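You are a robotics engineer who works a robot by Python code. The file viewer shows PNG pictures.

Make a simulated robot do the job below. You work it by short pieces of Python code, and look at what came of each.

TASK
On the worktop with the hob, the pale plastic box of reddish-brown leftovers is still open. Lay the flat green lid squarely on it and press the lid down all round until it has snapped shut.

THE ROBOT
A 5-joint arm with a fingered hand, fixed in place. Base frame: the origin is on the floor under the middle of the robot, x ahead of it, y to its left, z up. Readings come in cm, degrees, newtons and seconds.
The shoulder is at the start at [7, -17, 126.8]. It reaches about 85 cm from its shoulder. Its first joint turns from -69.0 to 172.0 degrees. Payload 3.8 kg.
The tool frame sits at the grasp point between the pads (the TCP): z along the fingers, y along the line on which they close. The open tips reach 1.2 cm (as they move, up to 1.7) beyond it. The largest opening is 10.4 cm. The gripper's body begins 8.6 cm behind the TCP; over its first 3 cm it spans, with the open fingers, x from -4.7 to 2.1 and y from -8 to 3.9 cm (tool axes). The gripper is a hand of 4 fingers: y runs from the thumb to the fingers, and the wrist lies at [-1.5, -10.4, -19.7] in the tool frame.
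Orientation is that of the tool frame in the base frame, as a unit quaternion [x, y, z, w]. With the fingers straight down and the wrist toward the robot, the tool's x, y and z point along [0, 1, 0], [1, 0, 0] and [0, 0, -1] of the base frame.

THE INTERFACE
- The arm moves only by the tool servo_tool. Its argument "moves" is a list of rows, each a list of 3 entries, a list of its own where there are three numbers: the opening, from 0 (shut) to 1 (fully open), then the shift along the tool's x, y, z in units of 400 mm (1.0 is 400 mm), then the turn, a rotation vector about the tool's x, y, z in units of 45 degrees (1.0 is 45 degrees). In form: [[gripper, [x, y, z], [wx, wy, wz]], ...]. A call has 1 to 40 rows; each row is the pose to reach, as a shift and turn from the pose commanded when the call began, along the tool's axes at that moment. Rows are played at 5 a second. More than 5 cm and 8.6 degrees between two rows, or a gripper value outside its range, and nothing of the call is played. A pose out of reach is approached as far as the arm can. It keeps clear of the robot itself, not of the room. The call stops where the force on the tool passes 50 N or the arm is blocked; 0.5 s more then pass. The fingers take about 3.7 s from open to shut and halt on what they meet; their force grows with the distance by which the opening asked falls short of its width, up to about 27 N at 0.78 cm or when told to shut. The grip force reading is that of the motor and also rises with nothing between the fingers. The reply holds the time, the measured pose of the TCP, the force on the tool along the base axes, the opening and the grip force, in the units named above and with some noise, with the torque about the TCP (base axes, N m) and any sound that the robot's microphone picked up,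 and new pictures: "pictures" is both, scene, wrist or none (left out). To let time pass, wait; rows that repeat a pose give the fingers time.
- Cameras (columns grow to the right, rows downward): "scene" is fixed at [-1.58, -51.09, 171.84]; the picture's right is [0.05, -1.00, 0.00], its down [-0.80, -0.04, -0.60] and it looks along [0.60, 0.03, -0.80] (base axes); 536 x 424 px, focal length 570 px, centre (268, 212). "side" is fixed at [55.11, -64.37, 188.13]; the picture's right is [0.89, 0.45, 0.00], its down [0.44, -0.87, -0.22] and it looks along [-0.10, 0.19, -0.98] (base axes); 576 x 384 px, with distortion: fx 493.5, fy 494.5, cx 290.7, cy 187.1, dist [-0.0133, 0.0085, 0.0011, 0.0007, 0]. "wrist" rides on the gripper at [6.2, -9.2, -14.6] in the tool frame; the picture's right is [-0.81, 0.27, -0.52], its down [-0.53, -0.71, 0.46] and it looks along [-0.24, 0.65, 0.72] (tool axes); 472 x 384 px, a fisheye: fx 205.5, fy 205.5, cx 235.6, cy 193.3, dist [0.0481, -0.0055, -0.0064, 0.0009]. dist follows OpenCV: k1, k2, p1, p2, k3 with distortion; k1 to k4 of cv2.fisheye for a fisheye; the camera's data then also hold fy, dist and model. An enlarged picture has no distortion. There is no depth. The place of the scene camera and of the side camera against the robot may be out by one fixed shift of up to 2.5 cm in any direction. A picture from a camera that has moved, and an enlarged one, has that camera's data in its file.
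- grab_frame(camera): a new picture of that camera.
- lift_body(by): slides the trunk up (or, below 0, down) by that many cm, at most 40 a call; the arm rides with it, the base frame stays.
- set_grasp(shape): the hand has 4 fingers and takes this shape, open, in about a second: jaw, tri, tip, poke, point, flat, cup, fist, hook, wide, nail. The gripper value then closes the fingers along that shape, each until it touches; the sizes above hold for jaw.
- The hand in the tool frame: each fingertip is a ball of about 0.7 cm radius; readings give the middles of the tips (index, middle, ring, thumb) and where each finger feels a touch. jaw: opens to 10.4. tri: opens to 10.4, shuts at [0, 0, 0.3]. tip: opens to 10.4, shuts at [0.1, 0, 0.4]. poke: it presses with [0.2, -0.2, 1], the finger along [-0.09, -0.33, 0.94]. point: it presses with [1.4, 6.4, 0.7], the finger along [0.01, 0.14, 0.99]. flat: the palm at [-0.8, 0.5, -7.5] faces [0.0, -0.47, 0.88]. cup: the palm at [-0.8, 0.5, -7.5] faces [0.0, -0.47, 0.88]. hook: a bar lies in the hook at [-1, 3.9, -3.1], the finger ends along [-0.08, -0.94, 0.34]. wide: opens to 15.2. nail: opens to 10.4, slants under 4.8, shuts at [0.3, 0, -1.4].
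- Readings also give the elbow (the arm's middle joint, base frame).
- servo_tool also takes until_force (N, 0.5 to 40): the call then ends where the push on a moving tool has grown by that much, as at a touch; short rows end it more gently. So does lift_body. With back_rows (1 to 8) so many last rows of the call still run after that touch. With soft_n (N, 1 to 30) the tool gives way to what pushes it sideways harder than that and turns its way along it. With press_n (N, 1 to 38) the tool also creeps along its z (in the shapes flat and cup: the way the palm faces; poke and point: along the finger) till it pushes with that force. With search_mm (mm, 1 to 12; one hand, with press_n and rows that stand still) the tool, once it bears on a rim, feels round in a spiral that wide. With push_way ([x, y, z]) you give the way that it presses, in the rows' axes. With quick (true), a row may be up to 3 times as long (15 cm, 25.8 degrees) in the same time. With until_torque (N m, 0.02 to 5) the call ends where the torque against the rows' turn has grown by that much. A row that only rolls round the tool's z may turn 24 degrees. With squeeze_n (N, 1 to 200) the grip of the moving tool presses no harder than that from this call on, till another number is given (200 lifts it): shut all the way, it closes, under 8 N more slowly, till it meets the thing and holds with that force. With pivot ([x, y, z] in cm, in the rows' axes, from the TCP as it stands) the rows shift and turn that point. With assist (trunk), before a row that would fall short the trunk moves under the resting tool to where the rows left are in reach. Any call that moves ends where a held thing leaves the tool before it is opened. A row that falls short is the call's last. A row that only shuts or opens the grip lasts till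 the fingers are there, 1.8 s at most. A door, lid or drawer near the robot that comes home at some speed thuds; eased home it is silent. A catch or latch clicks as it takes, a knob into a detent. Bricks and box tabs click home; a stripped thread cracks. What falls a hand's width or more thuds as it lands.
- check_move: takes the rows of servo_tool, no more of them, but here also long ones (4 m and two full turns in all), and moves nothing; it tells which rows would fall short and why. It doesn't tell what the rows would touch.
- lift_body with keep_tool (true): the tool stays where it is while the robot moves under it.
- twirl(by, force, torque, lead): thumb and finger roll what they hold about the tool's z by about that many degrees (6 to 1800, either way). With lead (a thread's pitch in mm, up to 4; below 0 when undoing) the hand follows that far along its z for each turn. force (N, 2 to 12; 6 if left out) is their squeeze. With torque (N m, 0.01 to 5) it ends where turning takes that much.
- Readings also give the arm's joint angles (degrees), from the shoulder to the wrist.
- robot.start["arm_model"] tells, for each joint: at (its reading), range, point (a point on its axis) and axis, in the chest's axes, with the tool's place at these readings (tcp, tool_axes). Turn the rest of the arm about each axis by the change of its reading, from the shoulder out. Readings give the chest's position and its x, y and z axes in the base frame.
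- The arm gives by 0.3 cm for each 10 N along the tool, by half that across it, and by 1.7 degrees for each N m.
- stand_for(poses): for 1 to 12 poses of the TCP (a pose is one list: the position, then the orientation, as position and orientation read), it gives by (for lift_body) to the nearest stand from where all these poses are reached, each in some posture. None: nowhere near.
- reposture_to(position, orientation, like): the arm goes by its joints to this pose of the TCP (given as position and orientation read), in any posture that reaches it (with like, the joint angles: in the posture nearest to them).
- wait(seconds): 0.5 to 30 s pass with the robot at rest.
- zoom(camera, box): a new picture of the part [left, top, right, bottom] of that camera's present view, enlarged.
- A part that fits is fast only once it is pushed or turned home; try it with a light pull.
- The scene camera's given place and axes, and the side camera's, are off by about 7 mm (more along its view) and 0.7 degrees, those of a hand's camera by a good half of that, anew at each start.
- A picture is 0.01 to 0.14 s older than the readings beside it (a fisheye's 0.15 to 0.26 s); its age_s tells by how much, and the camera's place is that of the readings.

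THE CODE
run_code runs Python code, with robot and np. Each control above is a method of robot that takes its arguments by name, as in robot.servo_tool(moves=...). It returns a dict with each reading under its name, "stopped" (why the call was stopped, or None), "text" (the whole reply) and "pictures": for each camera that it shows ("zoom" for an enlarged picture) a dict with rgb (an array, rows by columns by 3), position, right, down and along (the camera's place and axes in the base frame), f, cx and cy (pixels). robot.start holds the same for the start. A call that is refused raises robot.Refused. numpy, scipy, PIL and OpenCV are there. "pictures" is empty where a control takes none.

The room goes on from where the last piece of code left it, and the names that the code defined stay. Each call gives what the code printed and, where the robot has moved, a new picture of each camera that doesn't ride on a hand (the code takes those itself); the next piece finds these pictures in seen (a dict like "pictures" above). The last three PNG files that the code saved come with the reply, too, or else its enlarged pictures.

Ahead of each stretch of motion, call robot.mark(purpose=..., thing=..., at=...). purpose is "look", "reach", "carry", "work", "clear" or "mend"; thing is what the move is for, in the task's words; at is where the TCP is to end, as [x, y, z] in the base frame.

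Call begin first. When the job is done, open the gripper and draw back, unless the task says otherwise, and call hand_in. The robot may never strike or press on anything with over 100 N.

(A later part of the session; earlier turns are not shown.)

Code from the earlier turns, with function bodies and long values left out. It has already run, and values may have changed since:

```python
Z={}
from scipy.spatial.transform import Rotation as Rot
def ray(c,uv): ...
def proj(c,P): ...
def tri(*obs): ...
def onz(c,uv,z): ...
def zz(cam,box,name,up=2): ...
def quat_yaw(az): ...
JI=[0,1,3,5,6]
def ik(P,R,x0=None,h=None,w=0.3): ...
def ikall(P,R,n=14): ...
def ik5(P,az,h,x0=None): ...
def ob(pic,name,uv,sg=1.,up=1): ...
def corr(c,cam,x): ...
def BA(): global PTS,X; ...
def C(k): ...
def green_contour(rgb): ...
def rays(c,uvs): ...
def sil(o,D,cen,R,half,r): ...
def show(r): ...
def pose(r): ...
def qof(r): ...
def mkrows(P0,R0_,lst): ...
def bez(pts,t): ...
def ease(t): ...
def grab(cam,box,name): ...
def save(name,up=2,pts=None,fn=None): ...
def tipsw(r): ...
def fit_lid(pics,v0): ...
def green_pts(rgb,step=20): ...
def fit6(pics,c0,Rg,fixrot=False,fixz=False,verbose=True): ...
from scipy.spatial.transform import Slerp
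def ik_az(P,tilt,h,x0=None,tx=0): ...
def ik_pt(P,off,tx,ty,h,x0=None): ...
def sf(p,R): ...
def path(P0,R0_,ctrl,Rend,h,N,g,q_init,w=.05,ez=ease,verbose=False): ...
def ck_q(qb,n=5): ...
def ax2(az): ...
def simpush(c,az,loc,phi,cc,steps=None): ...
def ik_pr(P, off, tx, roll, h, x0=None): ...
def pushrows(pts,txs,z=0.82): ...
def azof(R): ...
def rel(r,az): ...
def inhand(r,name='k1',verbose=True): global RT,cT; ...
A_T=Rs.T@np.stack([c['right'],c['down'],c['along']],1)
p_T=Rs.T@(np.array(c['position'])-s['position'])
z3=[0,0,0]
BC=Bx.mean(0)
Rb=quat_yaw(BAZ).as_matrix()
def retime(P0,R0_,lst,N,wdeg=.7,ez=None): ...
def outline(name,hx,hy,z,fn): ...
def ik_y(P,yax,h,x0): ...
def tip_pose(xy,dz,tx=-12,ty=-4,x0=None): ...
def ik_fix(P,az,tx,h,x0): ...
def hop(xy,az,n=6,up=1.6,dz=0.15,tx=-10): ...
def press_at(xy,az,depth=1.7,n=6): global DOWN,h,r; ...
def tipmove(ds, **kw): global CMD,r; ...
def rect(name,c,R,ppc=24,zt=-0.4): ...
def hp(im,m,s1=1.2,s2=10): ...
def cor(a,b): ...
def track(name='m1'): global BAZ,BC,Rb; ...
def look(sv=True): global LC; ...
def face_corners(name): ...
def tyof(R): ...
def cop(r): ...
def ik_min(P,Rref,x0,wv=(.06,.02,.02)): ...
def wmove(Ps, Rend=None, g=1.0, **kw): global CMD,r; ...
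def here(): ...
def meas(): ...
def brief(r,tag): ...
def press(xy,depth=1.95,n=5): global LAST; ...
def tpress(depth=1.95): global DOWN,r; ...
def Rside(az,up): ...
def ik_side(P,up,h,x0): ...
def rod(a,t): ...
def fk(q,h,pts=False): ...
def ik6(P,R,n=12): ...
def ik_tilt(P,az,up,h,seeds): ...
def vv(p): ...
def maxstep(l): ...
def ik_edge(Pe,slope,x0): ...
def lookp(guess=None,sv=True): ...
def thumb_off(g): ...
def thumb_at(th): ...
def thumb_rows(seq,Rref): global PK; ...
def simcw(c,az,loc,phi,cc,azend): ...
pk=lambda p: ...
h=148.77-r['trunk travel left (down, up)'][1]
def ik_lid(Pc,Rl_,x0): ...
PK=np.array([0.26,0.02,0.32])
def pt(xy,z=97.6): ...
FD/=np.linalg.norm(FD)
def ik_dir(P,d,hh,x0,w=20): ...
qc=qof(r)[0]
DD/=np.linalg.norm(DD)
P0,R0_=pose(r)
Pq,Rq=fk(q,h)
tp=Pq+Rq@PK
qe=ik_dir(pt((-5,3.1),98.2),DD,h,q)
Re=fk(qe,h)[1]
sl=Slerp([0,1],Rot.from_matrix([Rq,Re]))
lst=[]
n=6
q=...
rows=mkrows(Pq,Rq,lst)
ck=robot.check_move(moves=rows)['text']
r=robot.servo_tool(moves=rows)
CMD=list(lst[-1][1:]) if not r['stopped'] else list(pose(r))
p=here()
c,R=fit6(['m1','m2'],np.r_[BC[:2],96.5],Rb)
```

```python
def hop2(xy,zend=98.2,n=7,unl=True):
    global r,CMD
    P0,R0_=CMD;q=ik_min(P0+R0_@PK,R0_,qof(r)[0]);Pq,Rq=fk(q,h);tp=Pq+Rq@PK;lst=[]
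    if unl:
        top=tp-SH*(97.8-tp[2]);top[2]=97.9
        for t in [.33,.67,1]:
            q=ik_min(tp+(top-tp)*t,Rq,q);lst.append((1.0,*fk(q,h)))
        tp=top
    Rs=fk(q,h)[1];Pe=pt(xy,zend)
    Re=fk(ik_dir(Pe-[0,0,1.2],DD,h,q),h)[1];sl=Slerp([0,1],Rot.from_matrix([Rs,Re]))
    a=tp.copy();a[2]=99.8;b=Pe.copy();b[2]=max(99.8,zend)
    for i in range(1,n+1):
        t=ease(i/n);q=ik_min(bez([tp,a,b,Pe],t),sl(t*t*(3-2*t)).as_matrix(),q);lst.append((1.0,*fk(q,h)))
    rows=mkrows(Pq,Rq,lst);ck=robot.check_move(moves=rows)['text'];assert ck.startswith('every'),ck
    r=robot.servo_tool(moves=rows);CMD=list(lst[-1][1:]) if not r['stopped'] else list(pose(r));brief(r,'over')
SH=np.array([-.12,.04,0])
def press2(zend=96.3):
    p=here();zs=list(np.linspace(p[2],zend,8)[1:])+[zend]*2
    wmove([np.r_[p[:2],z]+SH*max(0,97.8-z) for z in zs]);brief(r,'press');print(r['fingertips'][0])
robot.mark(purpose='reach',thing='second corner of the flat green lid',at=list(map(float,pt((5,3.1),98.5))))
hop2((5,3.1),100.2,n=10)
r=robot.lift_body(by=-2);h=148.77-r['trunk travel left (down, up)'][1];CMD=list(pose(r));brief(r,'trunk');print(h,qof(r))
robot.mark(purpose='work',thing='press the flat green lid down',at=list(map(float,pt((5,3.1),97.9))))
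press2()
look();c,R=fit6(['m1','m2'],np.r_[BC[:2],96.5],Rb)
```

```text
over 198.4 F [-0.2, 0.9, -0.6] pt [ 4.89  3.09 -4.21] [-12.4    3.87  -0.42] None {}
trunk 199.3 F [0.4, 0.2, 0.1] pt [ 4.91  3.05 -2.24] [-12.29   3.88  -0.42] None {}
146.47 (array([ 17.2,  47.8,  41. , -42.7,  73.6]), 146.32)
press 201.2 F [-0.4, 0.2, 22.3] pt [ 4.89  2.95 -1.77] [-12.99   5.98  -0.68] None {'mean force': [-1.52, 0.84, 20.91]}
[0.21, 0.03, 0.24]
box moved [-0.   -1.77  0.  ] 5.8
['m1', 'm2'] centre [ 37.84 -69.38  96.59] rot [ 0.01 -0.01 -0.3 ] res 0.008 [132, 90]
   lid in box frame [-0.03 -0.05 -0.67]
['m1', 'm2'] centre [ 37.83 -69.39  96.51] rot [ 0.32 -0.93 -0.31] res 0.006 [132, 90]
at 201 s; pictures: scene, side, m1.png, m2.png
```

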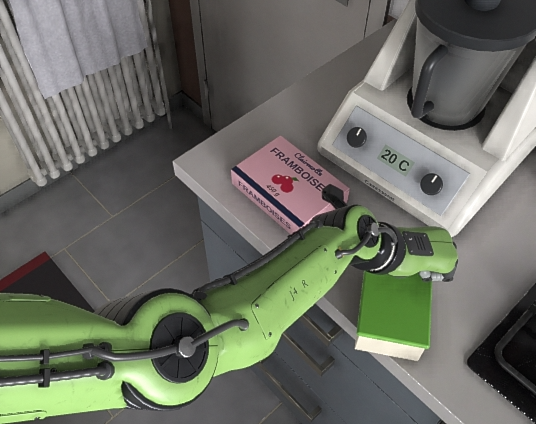

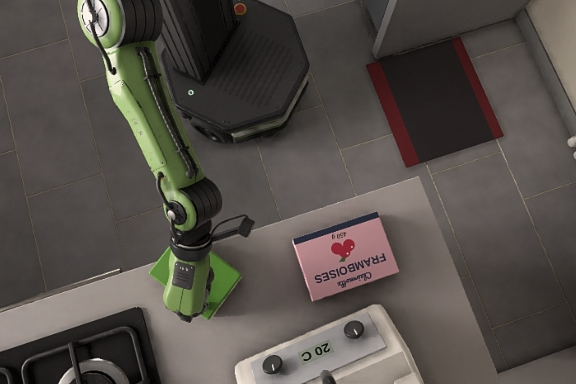

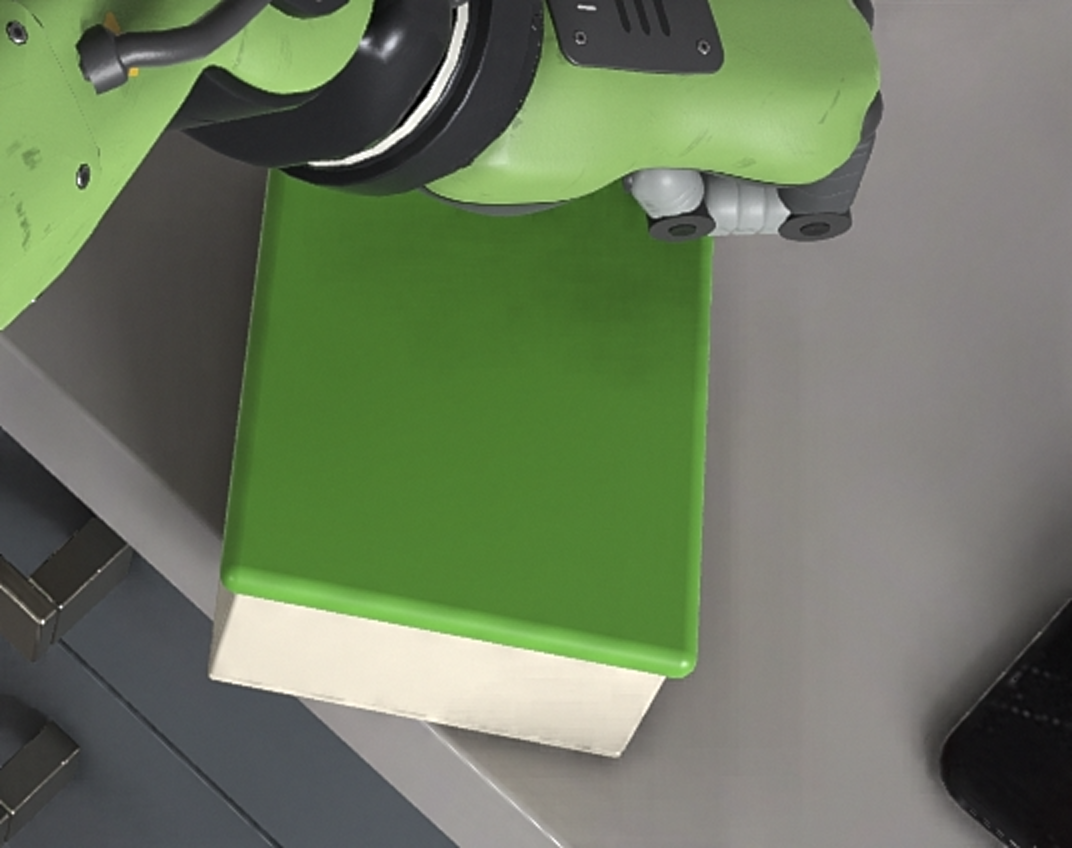

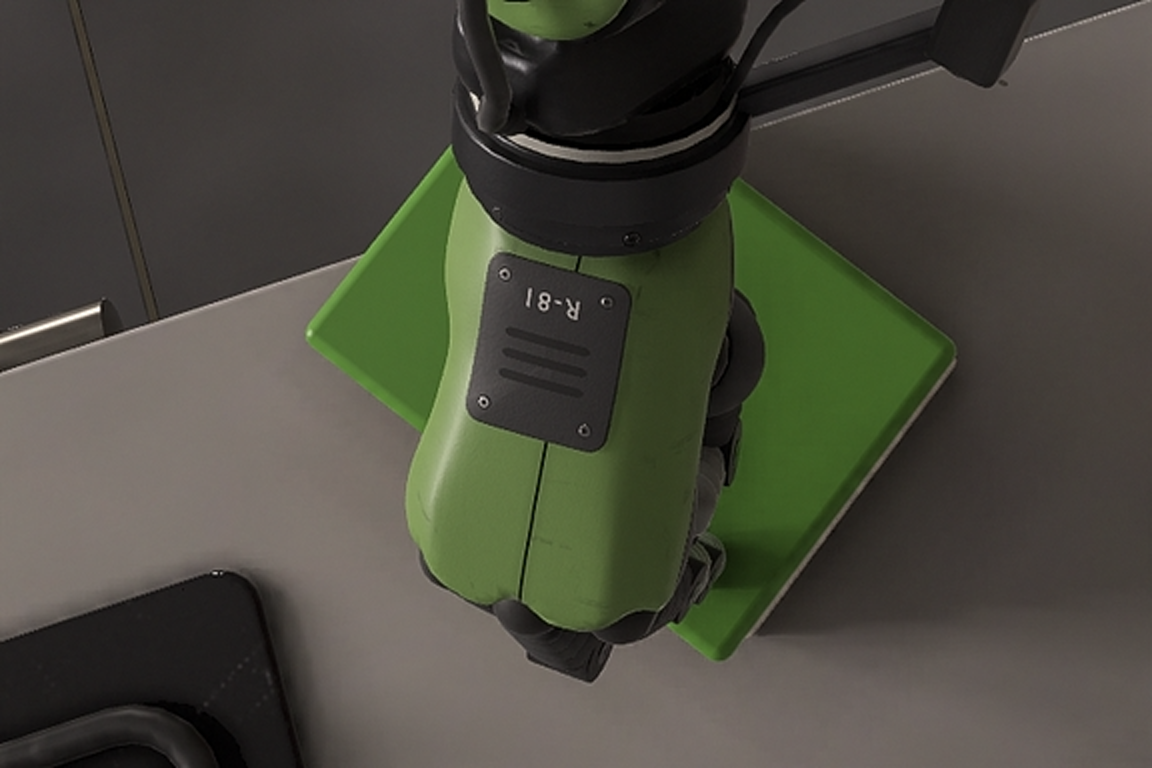

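```python
robot.mark(purpose='reach',thing='third corner of the flat green lid',at=list(map(float,pt((5,-3.1),98.5))))
hop2((5,-3.1),98.2,n=6)
robot.mark(purpose='work',thing='press the flat green lid down',at=list(map(float,pt((5,-3.1),97.9))))
press2(96.2)
look(False)
# the worktop's edge against the box, once more
def v_(P):return (P[0]-P[1]-99.8)/1.414
for xy in [(-2.3,-2.2),(-5,-3.1),(-3,-1.5),(0,-3.5)]:print(xy,v_(pt(xy)))
save('m1');save('m2')
```

```text
over 204.2 F [0.6, 0.2, 0.6] pt [ 5.03 -3.06 -2.25] [-12.3    4.2   -0.45] None {}
press 206.5 F [-2.5, -3.6, 24.1] pt [ 5.03 -3.18 -1.7 ] [-12.99   6.29  -0.72] None {'mean force': [-2.1, -2.78, 24.6]}
[0.18, 0.08, 0.29]
box moved [-0.   -1.77  0.  ] 5.8
['m1', 'm2'] centre [ 37.84 -69.4   96.59] rot [ 0.01 -0.21 -0.25] res 0.014 [159, 118]
   lid in box frame [-0.03 -0.04 -0.67]
(-2.3, -2.2) 2.1642833882805403
(-5, -3.1) -0.5633211274225847
(-3, -1.5) 1.9932384874389613
(0, -3.5) 3.30069358974413
at 206 s; pictures: scene, side, m1.png, m2.png
```

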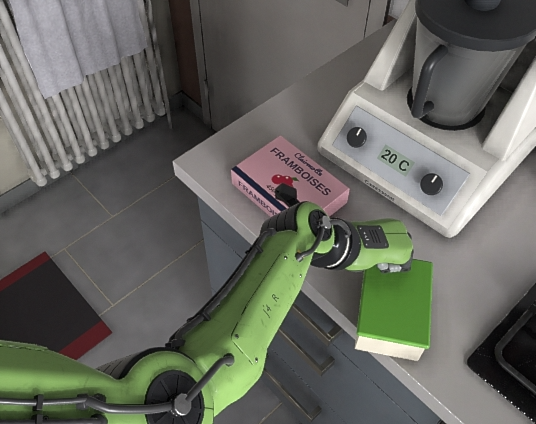

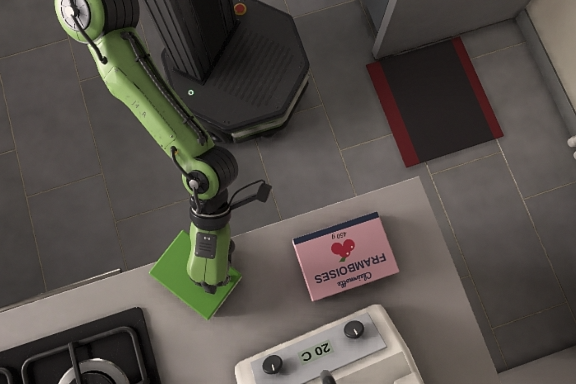

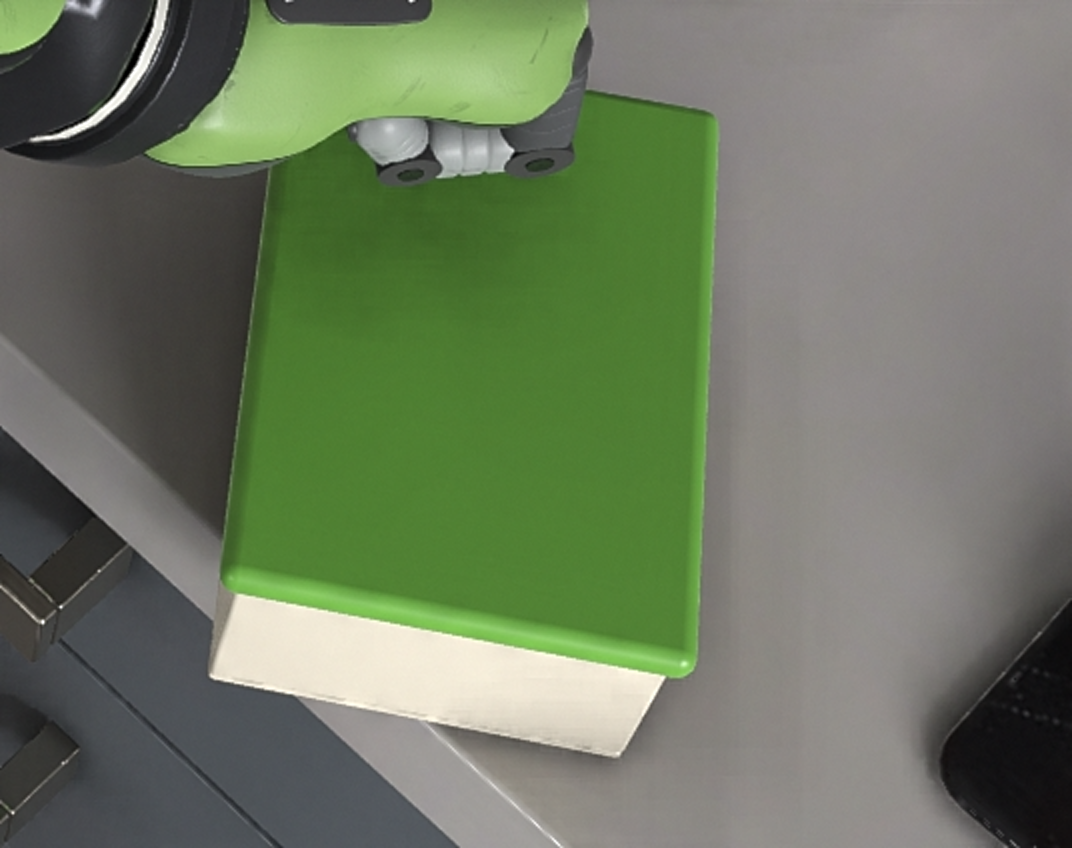

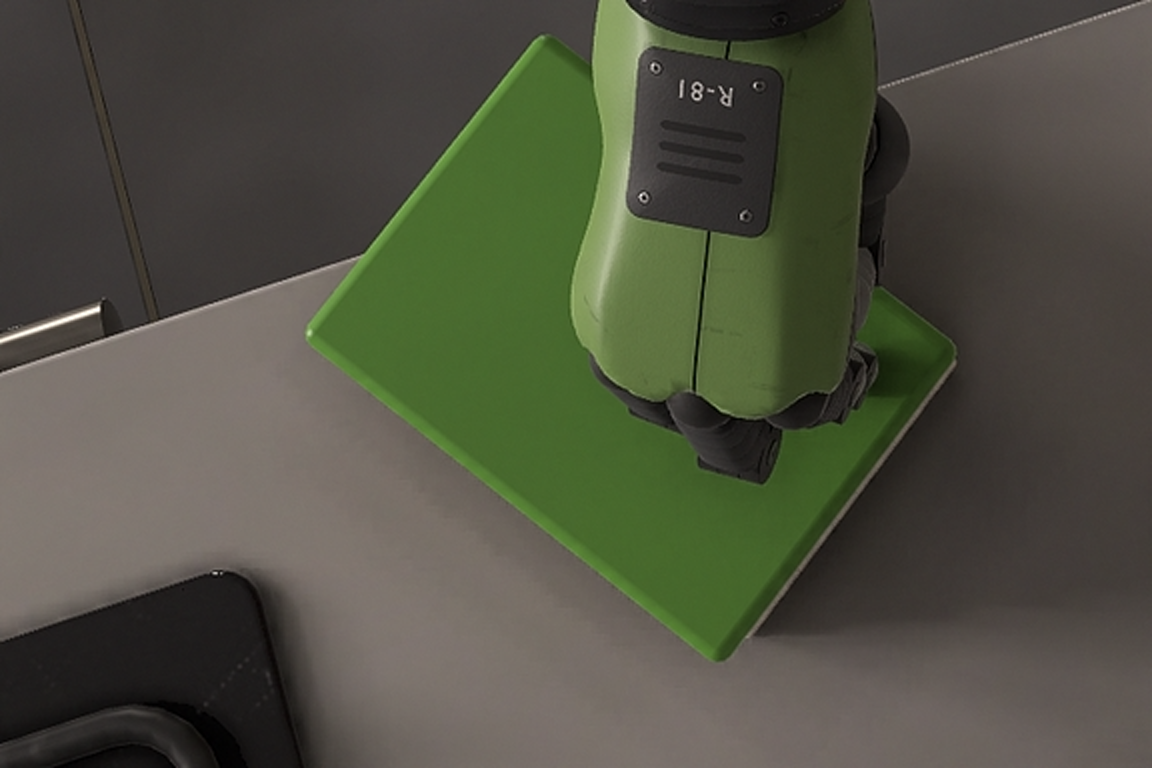

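```python
robot.mark(purpose='reach',thing='fourth corner of the flat green lid',at=list(map(float,pt((-2.3,-2.2),98.5))))
hop2((-2.3,-2.2),98.2,n=6)
robot.mark(purpose='work',thing='press the flat green lid down',at=list(map(float,pt((-2.3,-2.2),97.9))))
SH=np.array([-.08,.0,0])
press2(96.45)
look()
```

```text
over 208.7 F [0.1, 0.4, 0.0] pt [-2.3  -2.26 -2.33] [-13.23   4.14  -0.48] None {}
press 210.8 F [-3.6, -1.2, 23.6] pt [-2.3  -2.1  -1.86] [-12.64   5.53  -0.61] None {'mean force': [-2.87, -1.33, 24.34]}
[0.18, 0.08, 0.29]
box moved [-0.03 -1.96 -0.  ] 7.18
['m1', 'm2'] centre [ 37.88 -69.21  96.56] rot [ 0.01  0.04 -0.27] res 0.01 [168, 111]
   lid in box frame [-0.02 -0.03 -0.64]
at 211 s; pictures: scene, side, m1.png, m2.png
```

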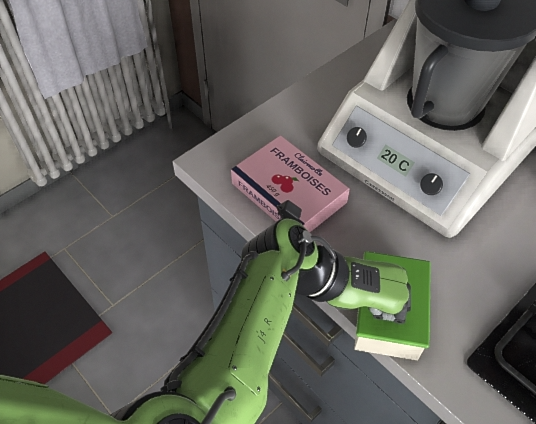

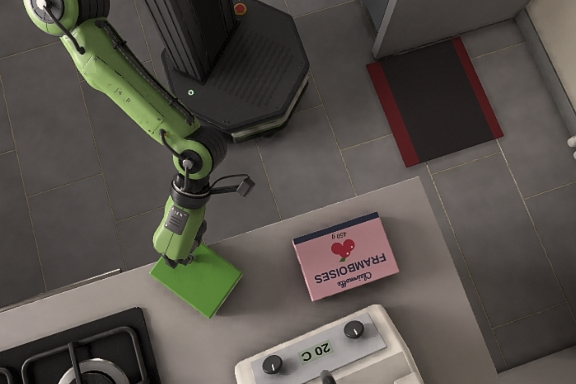

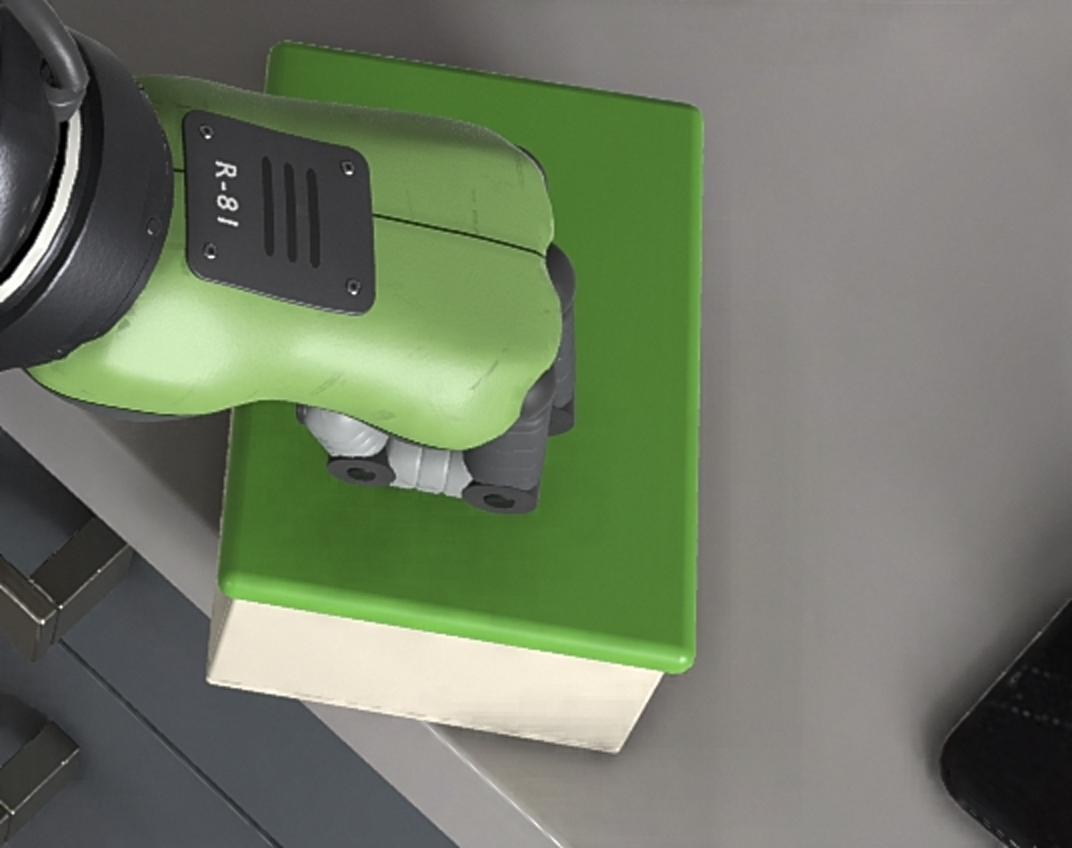

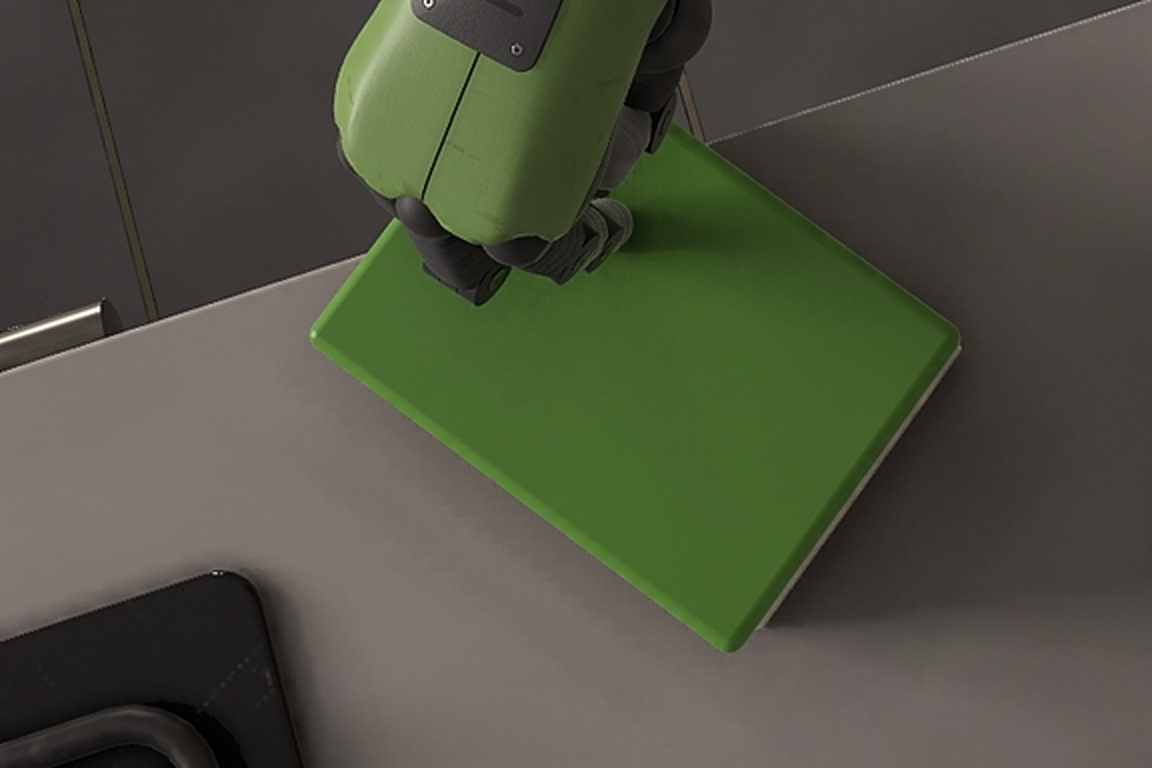

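```python
P0,R0_=CMD;q=ik_min(P0+R0_@PK,R0_,qof(r)[0]);Pq,Rq=fk(q,h);tp=Pq+Rq@PK;lst=[]
top=tp-SH*(97.8-tp[2]);top[2]=97.95
for t in [.33,.67,1]:
    q=ik_min(tp+(top-tp)*t,Rq,q);lst.append((1.0,*fk(q,h)))
Pg=pt((0.2,-0.1),100.0);qe=ik_y(Pg,Rb[:,1],h,np.array([26.9,45.4,36,-69,74.8]));Pe,Re=fk(qe,h);print(qe,tyof(Re))
sl=Slerp([0,1],Rot.from_matrix([fk(q,h)[1],Re]));te=Pe+Re@PK;a=top.copy();a[2]=te[2]
n=7
for i in range(1,n+1):
    t=ease(i/n);q=ik_min(bez([top,a,te,te],t),sl(t*t*(3-2*t)).as_matrix(),q);lst.append((1.0,*fk(q,h)))
print(q)
rows=mkrows(Pq,Rq,lst);ck=robot.check_move(moves=rows)['text'];assert ck.startswith('every'),ck
robot.mark(purpose='reach',thing='flat green lid, to check it with a light pull',at=list(map(float,pt((0.2,-0.1),96.9))))
r=robot.servo_tool(moves=rows);CMD=list(lst[-1][1:]) if not r['stopped'] else list(pose(r));brief(r,'over')
r=robot.set_grasp(shape='tri');print(r['text'])
look()
def lid_in_tool():
    grab('wrist',[110,150,310,340],'k1')
    c=Z['k1'];A=np.stack([c['right'],c['down'],c['along']],1)
    Rt_=A@A_T.T;Pt_=np.array(c['position'])-Rt_@p_T
    cw,Rw=fit6(['k1'],np.r_[BC[:2],96.7],Rb)
    tips=(np.array(r['fingertips'])@Rt_.T+Pt_-cw)@Rw
    print('tips in lid',tips[[0,1,3]].round(2).tolist());return tips
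tips=lid_in_tool();save('k1')
```

```text
[ 30.12  45.94  35.33 -72.69  68.15] [ -0.   -11.52  -0.  ]
[ 30.12  45.94  35.33 -72.69  68.15]
over 213.0 F [0.3, 0.3, 0.9] pt [ 0.53 -0.17 -3.7 ] [  0.03 -11.63  -0.  ] None {}
time_s: 213.9
position: [38.23, -69.12, 99.99]
orientation: [0.992, -0.076, -0.1, -0.006]
force: [-0.2, -0.1, 1.0]
torque: [-0.03, -0.01, 0.0]
opening: 9.58
gripper_force: 0.2
shape: tri
fingertips: [[0.75, 5.61, 0.33], [-1.04, 5.25, 0.41], [-2.52, -0.71, -5.45], [0.07, -5.73, 0.2]]
joint angles: [29.7, 46.0, 0.0, 36.0, 0.0, -73.2, 68.6]
elbow: [21.52, -41.33, 127.39]
trunk travel left (down, up): [-91.7, 2.3]
chest position: [0.13, -0.08, 146.38]
chest axes: [[1.0, 0.0, 0.0], [0.0, 1.0, 0.0003], [0.0, -0.0003, 1.0]]
box moved [-0.02 -1.97  0.  ] 7.17
['m1', 'm2'] centre [ 37.86 -69.21  96.59] rot [ 0.01 -0.1  -0.24] res 0.009 [130, 103]
   lid in box frame [-0.05 -0.04 -0.67]
['k1'] centre [ 37.83 -69.23  96.62] rot [-0.31  0.18 -0.33] res 0.003 [82]
tips in lid [[1.01, 5.57, -2.74], [-0.75, 5.2, -3.03], [0.48, -5.77, -3.03]]
at 216 s; pictures: scene, side, m1.png, m2.png, k1.png
```

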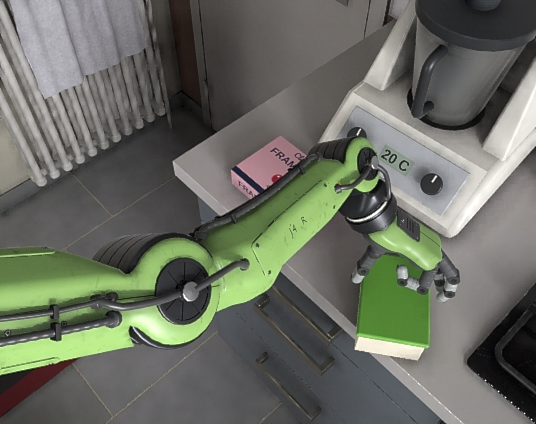

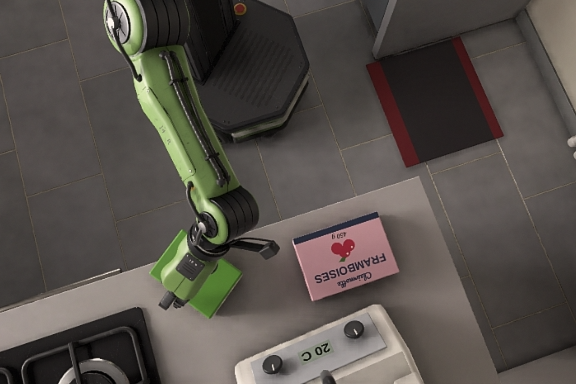

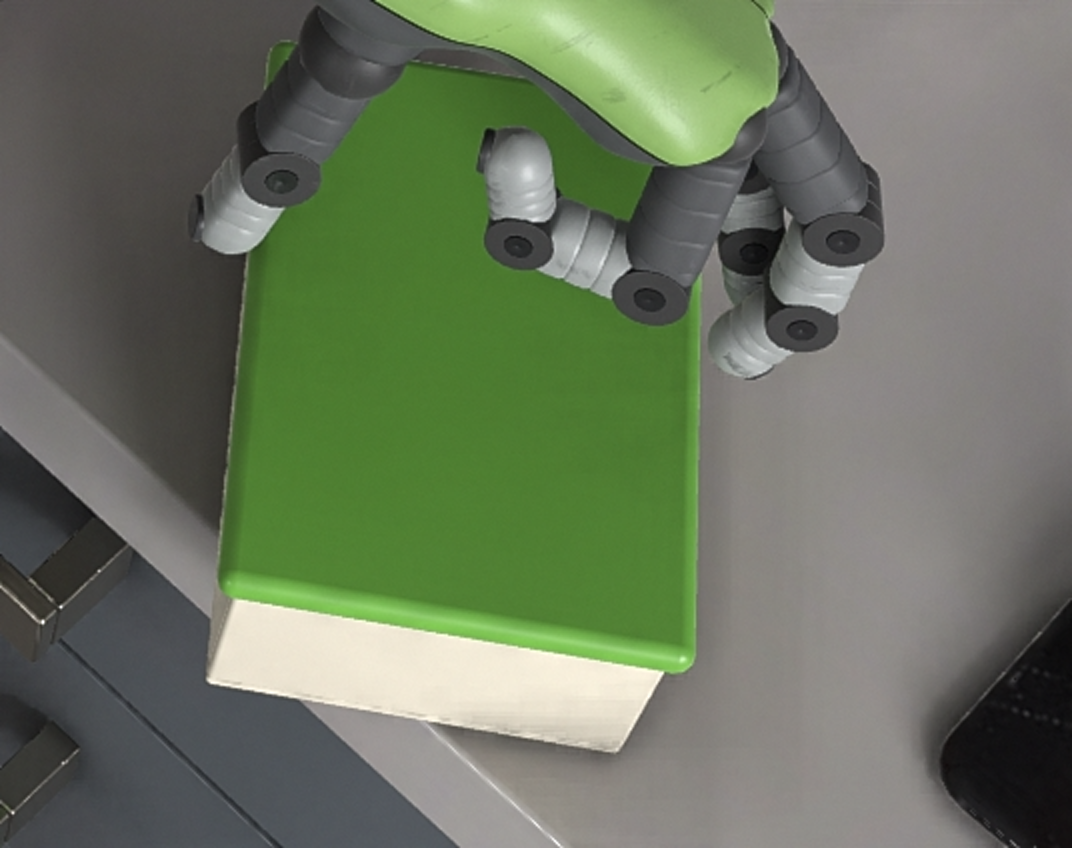

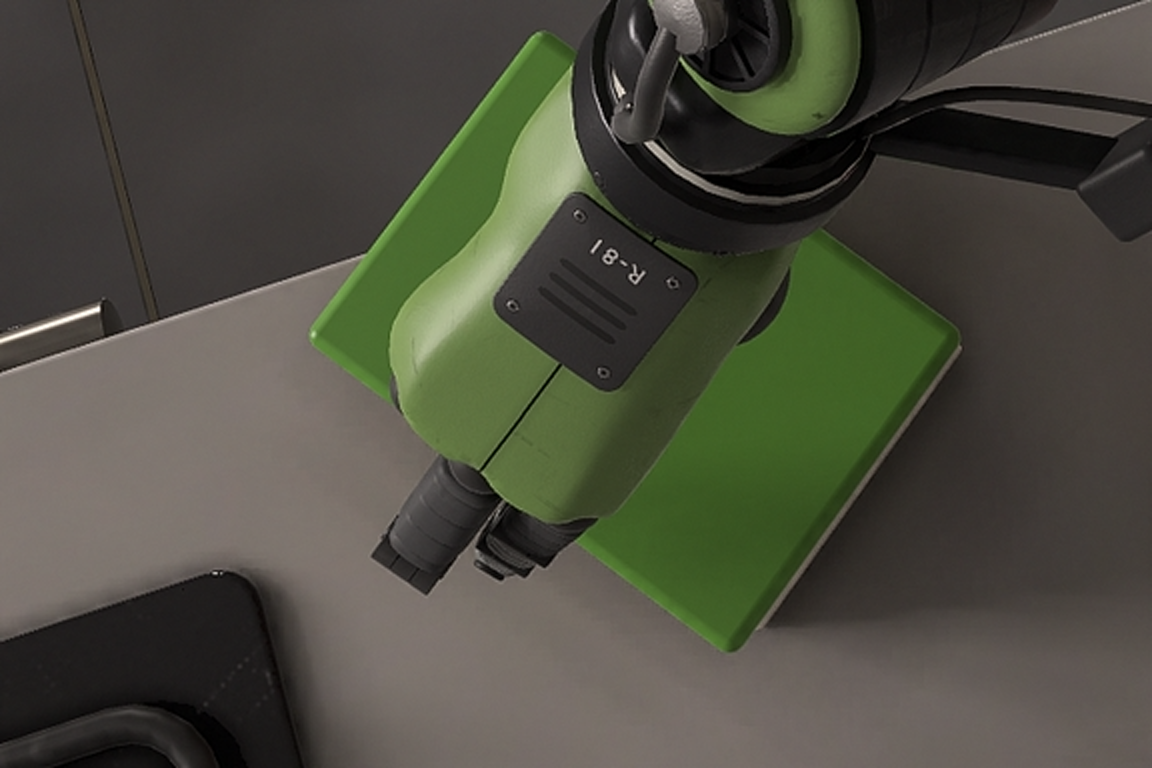

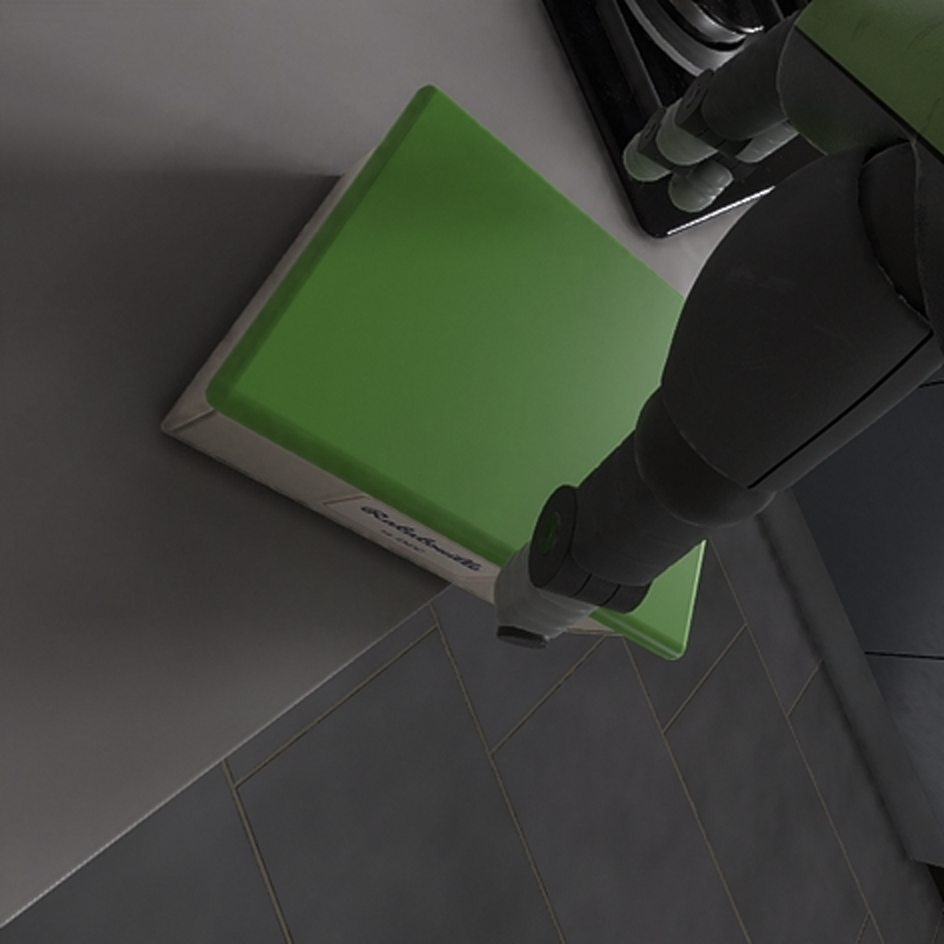

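```python
def ymove(items,**kw):
    global r,CMD
    P0,R0_=CMD;q=ik_y(P0,R0_[:,1],h,qof(r)[0]);Pq,Rq=fk(q,h);lst=[]
    for g,d in items:
        q=ik_y(Pq+Rb@np.array(d,float),Rq[:,1],h,q);lst.append((g,*fk(q,h)))
    rows=mkrows(Pq,Rq,lst);ck=robot.check_move(moves=rows)['text'];assert ck.startswith('every'),ck
    r=robot.servo_tool(moves=rows,**kw);CMD=list(lst[-1][1:]) if not r['stopped'] else list(pose(r))
ymove([(1,[-.1,.08,.5]),(1,[-.25,.15,1.3]),(1,[-.3,.15,2.0]),(1,[-.3,.15,2.5]),(1,[-.3,.15,2.85]),(1,[-.3,.15,3.05])],until_force=3)
print(r['text']);tips=lid_in_tool()
if not r['stopped'] and abs(tips[[0,1,3],2].mean()-.1)<.3:
    ymove([(0,z3)]*6,squeeze_n=6);print(r['text']);tips=lid_in_tool()
look();save('k1')
```

```text
time_s: 220.3
position: [37.77, -69.19, 96.95]
orientation: [0.994, -0.075, -0.074, -0.005]
force: [-0.5, -0.4, -0.3]
torque: [0.01, -0.01, -0.01]
opening: 9.8
gripper_force: 0.0
shape: tri
fingertips: [[0.75, 5.78, 0.34], [-0.86, 5.95, 0.43], [-2.52, -0.71, -5.45], [0.0, -6.0, 0.07]]
touch: [-, -, -, [0.06, -5.18, -0.14]]
joint angles: [29.3, 44.7, 0.0, 30.8, 0.0, -65.3, 71.2]
elbow: [21.16, -40.56, 126.51]
joints allow a turn about the tool's z of: [0.0, 0.0]
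trunk travel left (down, up): [-91.7, 2.3]
chest position: [0.13, -0.08, 146.38]
chest axes: [[1.0, 0.0, 0.0], [0.0, 1.0, 0.0003], [0.0, -0.0003, 1.0]]
['k1'] centre [ 37.96 -69.17  96.74] rot [ 0.49  0.66 -0.44] res 0.009 [84]
tips in lid [[0.76, 5.89, 0.27], [-0.85, 6.05, 0.1], [0.13, -5.9, 0.02]]
time_s: 223.2
position: [37.76, -69.19, 96.97]
orientation: [0.994, -0.075, -0.073, -0.005]
force: [0.0, -0.3, 1.1]
mean force: [0.04, -0.05, 0.29]
torque: [0.0, 0.03, 0.0]
opening: 9.28
gripper_force: 5.7
shape: tri
fingertips: [[0.91, 5.68, 0.38], [-0.87, 5.61, 0.41], [-2.49, -0.53, -6.4], [-0.01, -5.55, 0.25]]
touch: [[0.87, 5.03, -0.26], [-0.93, 5.02, 0.4], -, [0.12, -4.94, -0.22]]
joint angles: [29.3, 44.7, 0.0, 30.7, 0.0, -65.2, 71.2]
elbow: [21.16, -40.56, 126.51]
joints allow a turn about the tool's z of: [0.0, 0.0]
trunk travel left (down, up): [-91.7, 2.3]
chest position: [0.12, -0.06, 146.38]
chest axes: [[1.0, 0.0, 0.0001], [0.0, 1.0, 0.0001], [-0.0001, -0.0001, 1.0]]
['k1'] centre [ 37.96 -69.28  96.7 ] rot [ 0.39  0.99 -0.66] res 0.008 [86]
tips in lid [[0.88, 5.68, 0.3], [-0.88, 5.59, 0.04], [0.11, -5.56, 0.13]]
box moved [-0.01 -1.83  0.  ] 7.32
['m1', 'm2'] centre [ 37.82 -69.35  96.38] rot [ 0.   -2.12 -0.34] res 0.009 [102, 106]
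   lid in box frame [-0.06 -0.03 -0.46]
at 223 s; pictures: scene, side, m1.png, m2.png, k1.png
```

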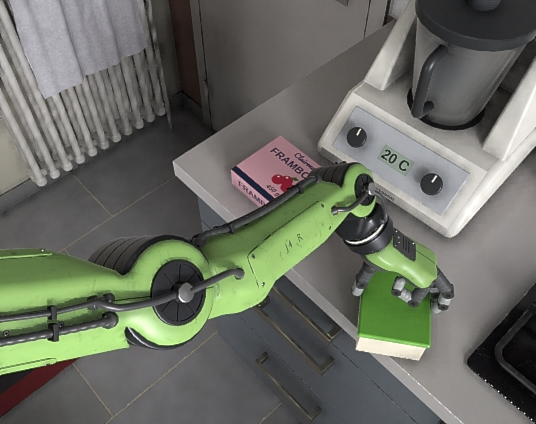

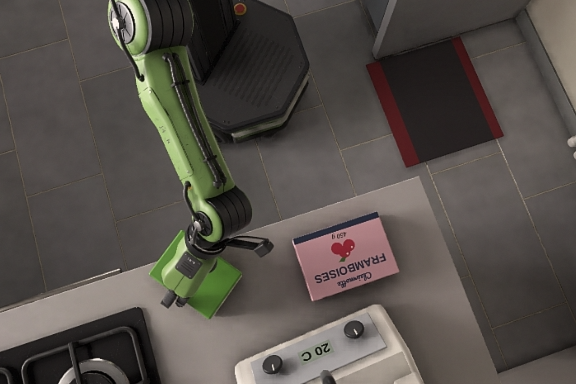

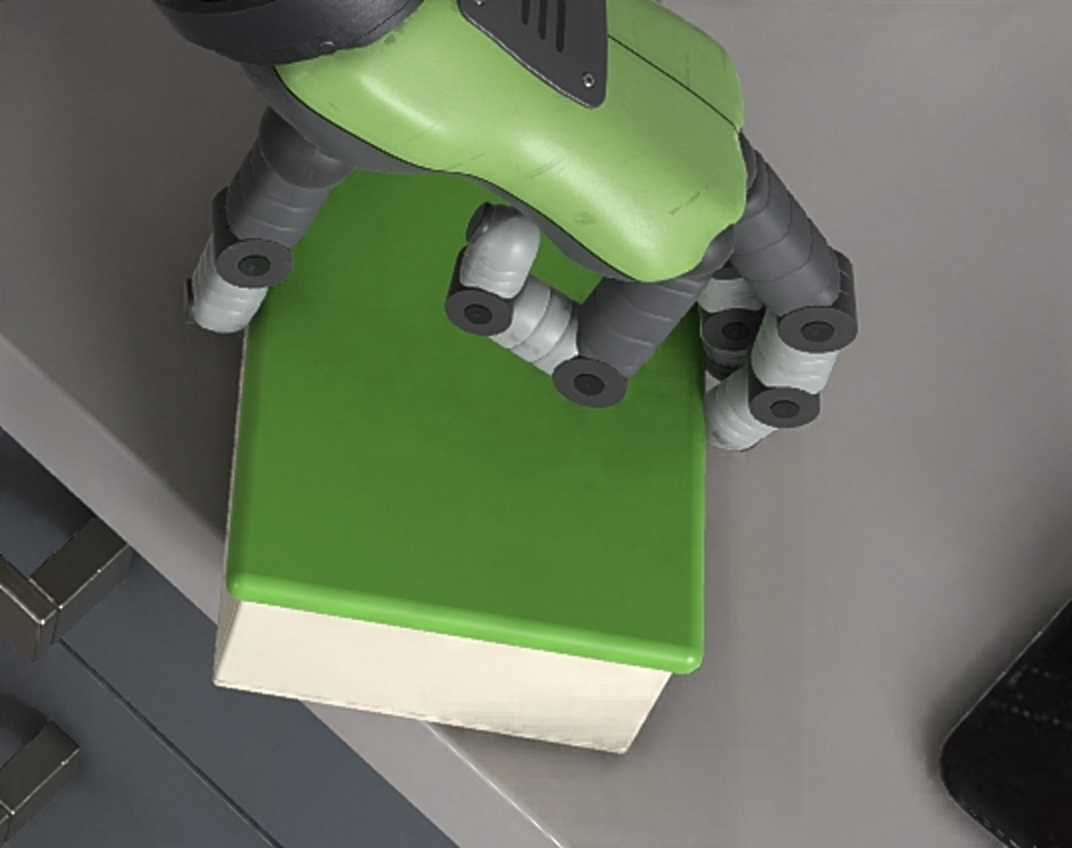

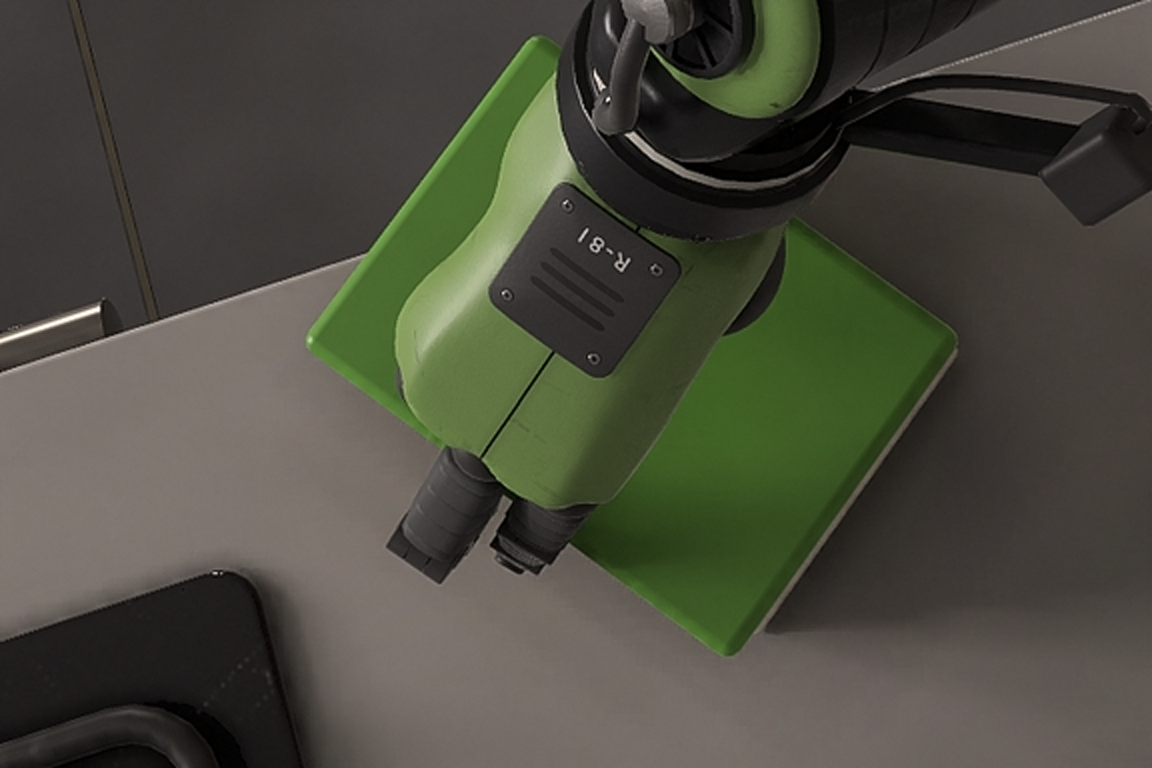

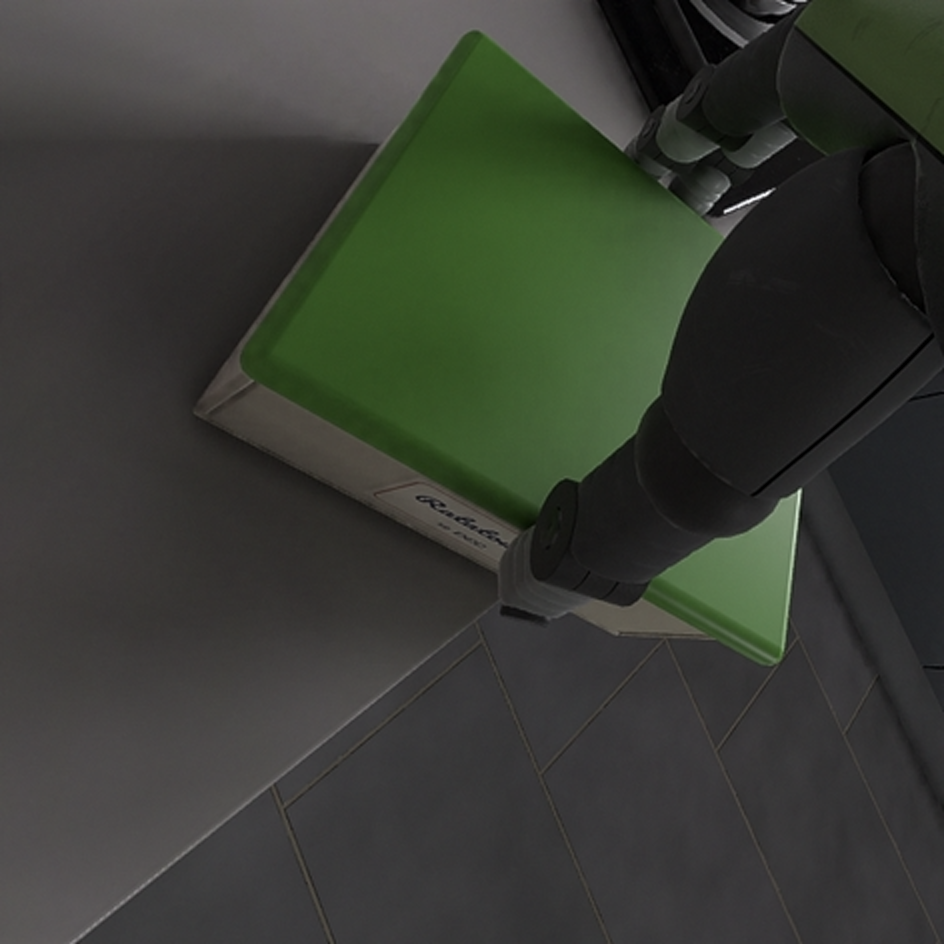

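```python
robot.mark(purpose='work',thing='light pull on the flat green lid',at=list(map(float,CMD[0]+[0,0,.3])))
grab('scene',[345,245,465,375],'b0');Fb=face_corners('b0')
ymove([(0,[0,0,-z]) for z in [.08,.16,.24,.32,.32,.32,.32,.32]],squeeze_n=6);print(r['text'])
tips=lid_in_tool();look();print(face_corners('m1')-Fb)
```

```text
time_s: 224.9
position: [37.92, -69.33, 97.0]
orientation: [0.994, -0.076, -0.077, -0.004]
force: [-0.1, 0.4, -5.1]
mean force: [-0.16, -0.13, -4.58]
torque: [0.03, -0.01, -0.02]
opening: 9.29
gripper_force: 6.5
shape: tri
fingertips: [[0.91, 5.68, 0.38], [-0.82, 5.48, 0.41], [-2.52, -0.56, -6.47], [0.11, -5.6, 0.26]]
touch: [[0.91, 5.02, -0.18], [-0.79, 5.02, 0.37], -, [0.21, -5.02, -0.03]]
joint angles: [29.2, 44.8, 0.0, 31.3, 0.0, -65.9, 71.1]
elbow: [21.47, -40.67, 126.98]
joints allow a turn about the tool's z of: [0.0, 0.0]
trunk travel left (down, up): [-91.7, 2.3]
chest position: [-0.0, -0.13, 146.44]
chest axes: [[1.0, 0.0, -0.0004], [0.0, 1.0, 0.001], [0.0004, -0.001, 1.0]]
['k1'] centre [ 37.92 -69.43  96.73] rot [ 0.33  0.79 -0.08] res 0.01 [84]
tips in lid [[0.86, 5.67, 0.23], [-0.85, 5.46, -0.03], [0.15, -5.61, 0.08]]
box moved [ 0.08 -1.77  0.  ] 7.02
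['m1', 'm2'] centre [ 37.88 -69.42  96.38] rot [-0.   -2.66 -0.26] res 0.009 [99, 104]
   lid in box frame [-0.07 -0.05 -0.46]
[[ 0.1  -0.05  0.  ]
 [ 0.05 -0.05  0.  ]]
at 225 s; pictures: scene, side, m1.png, m2.png
```

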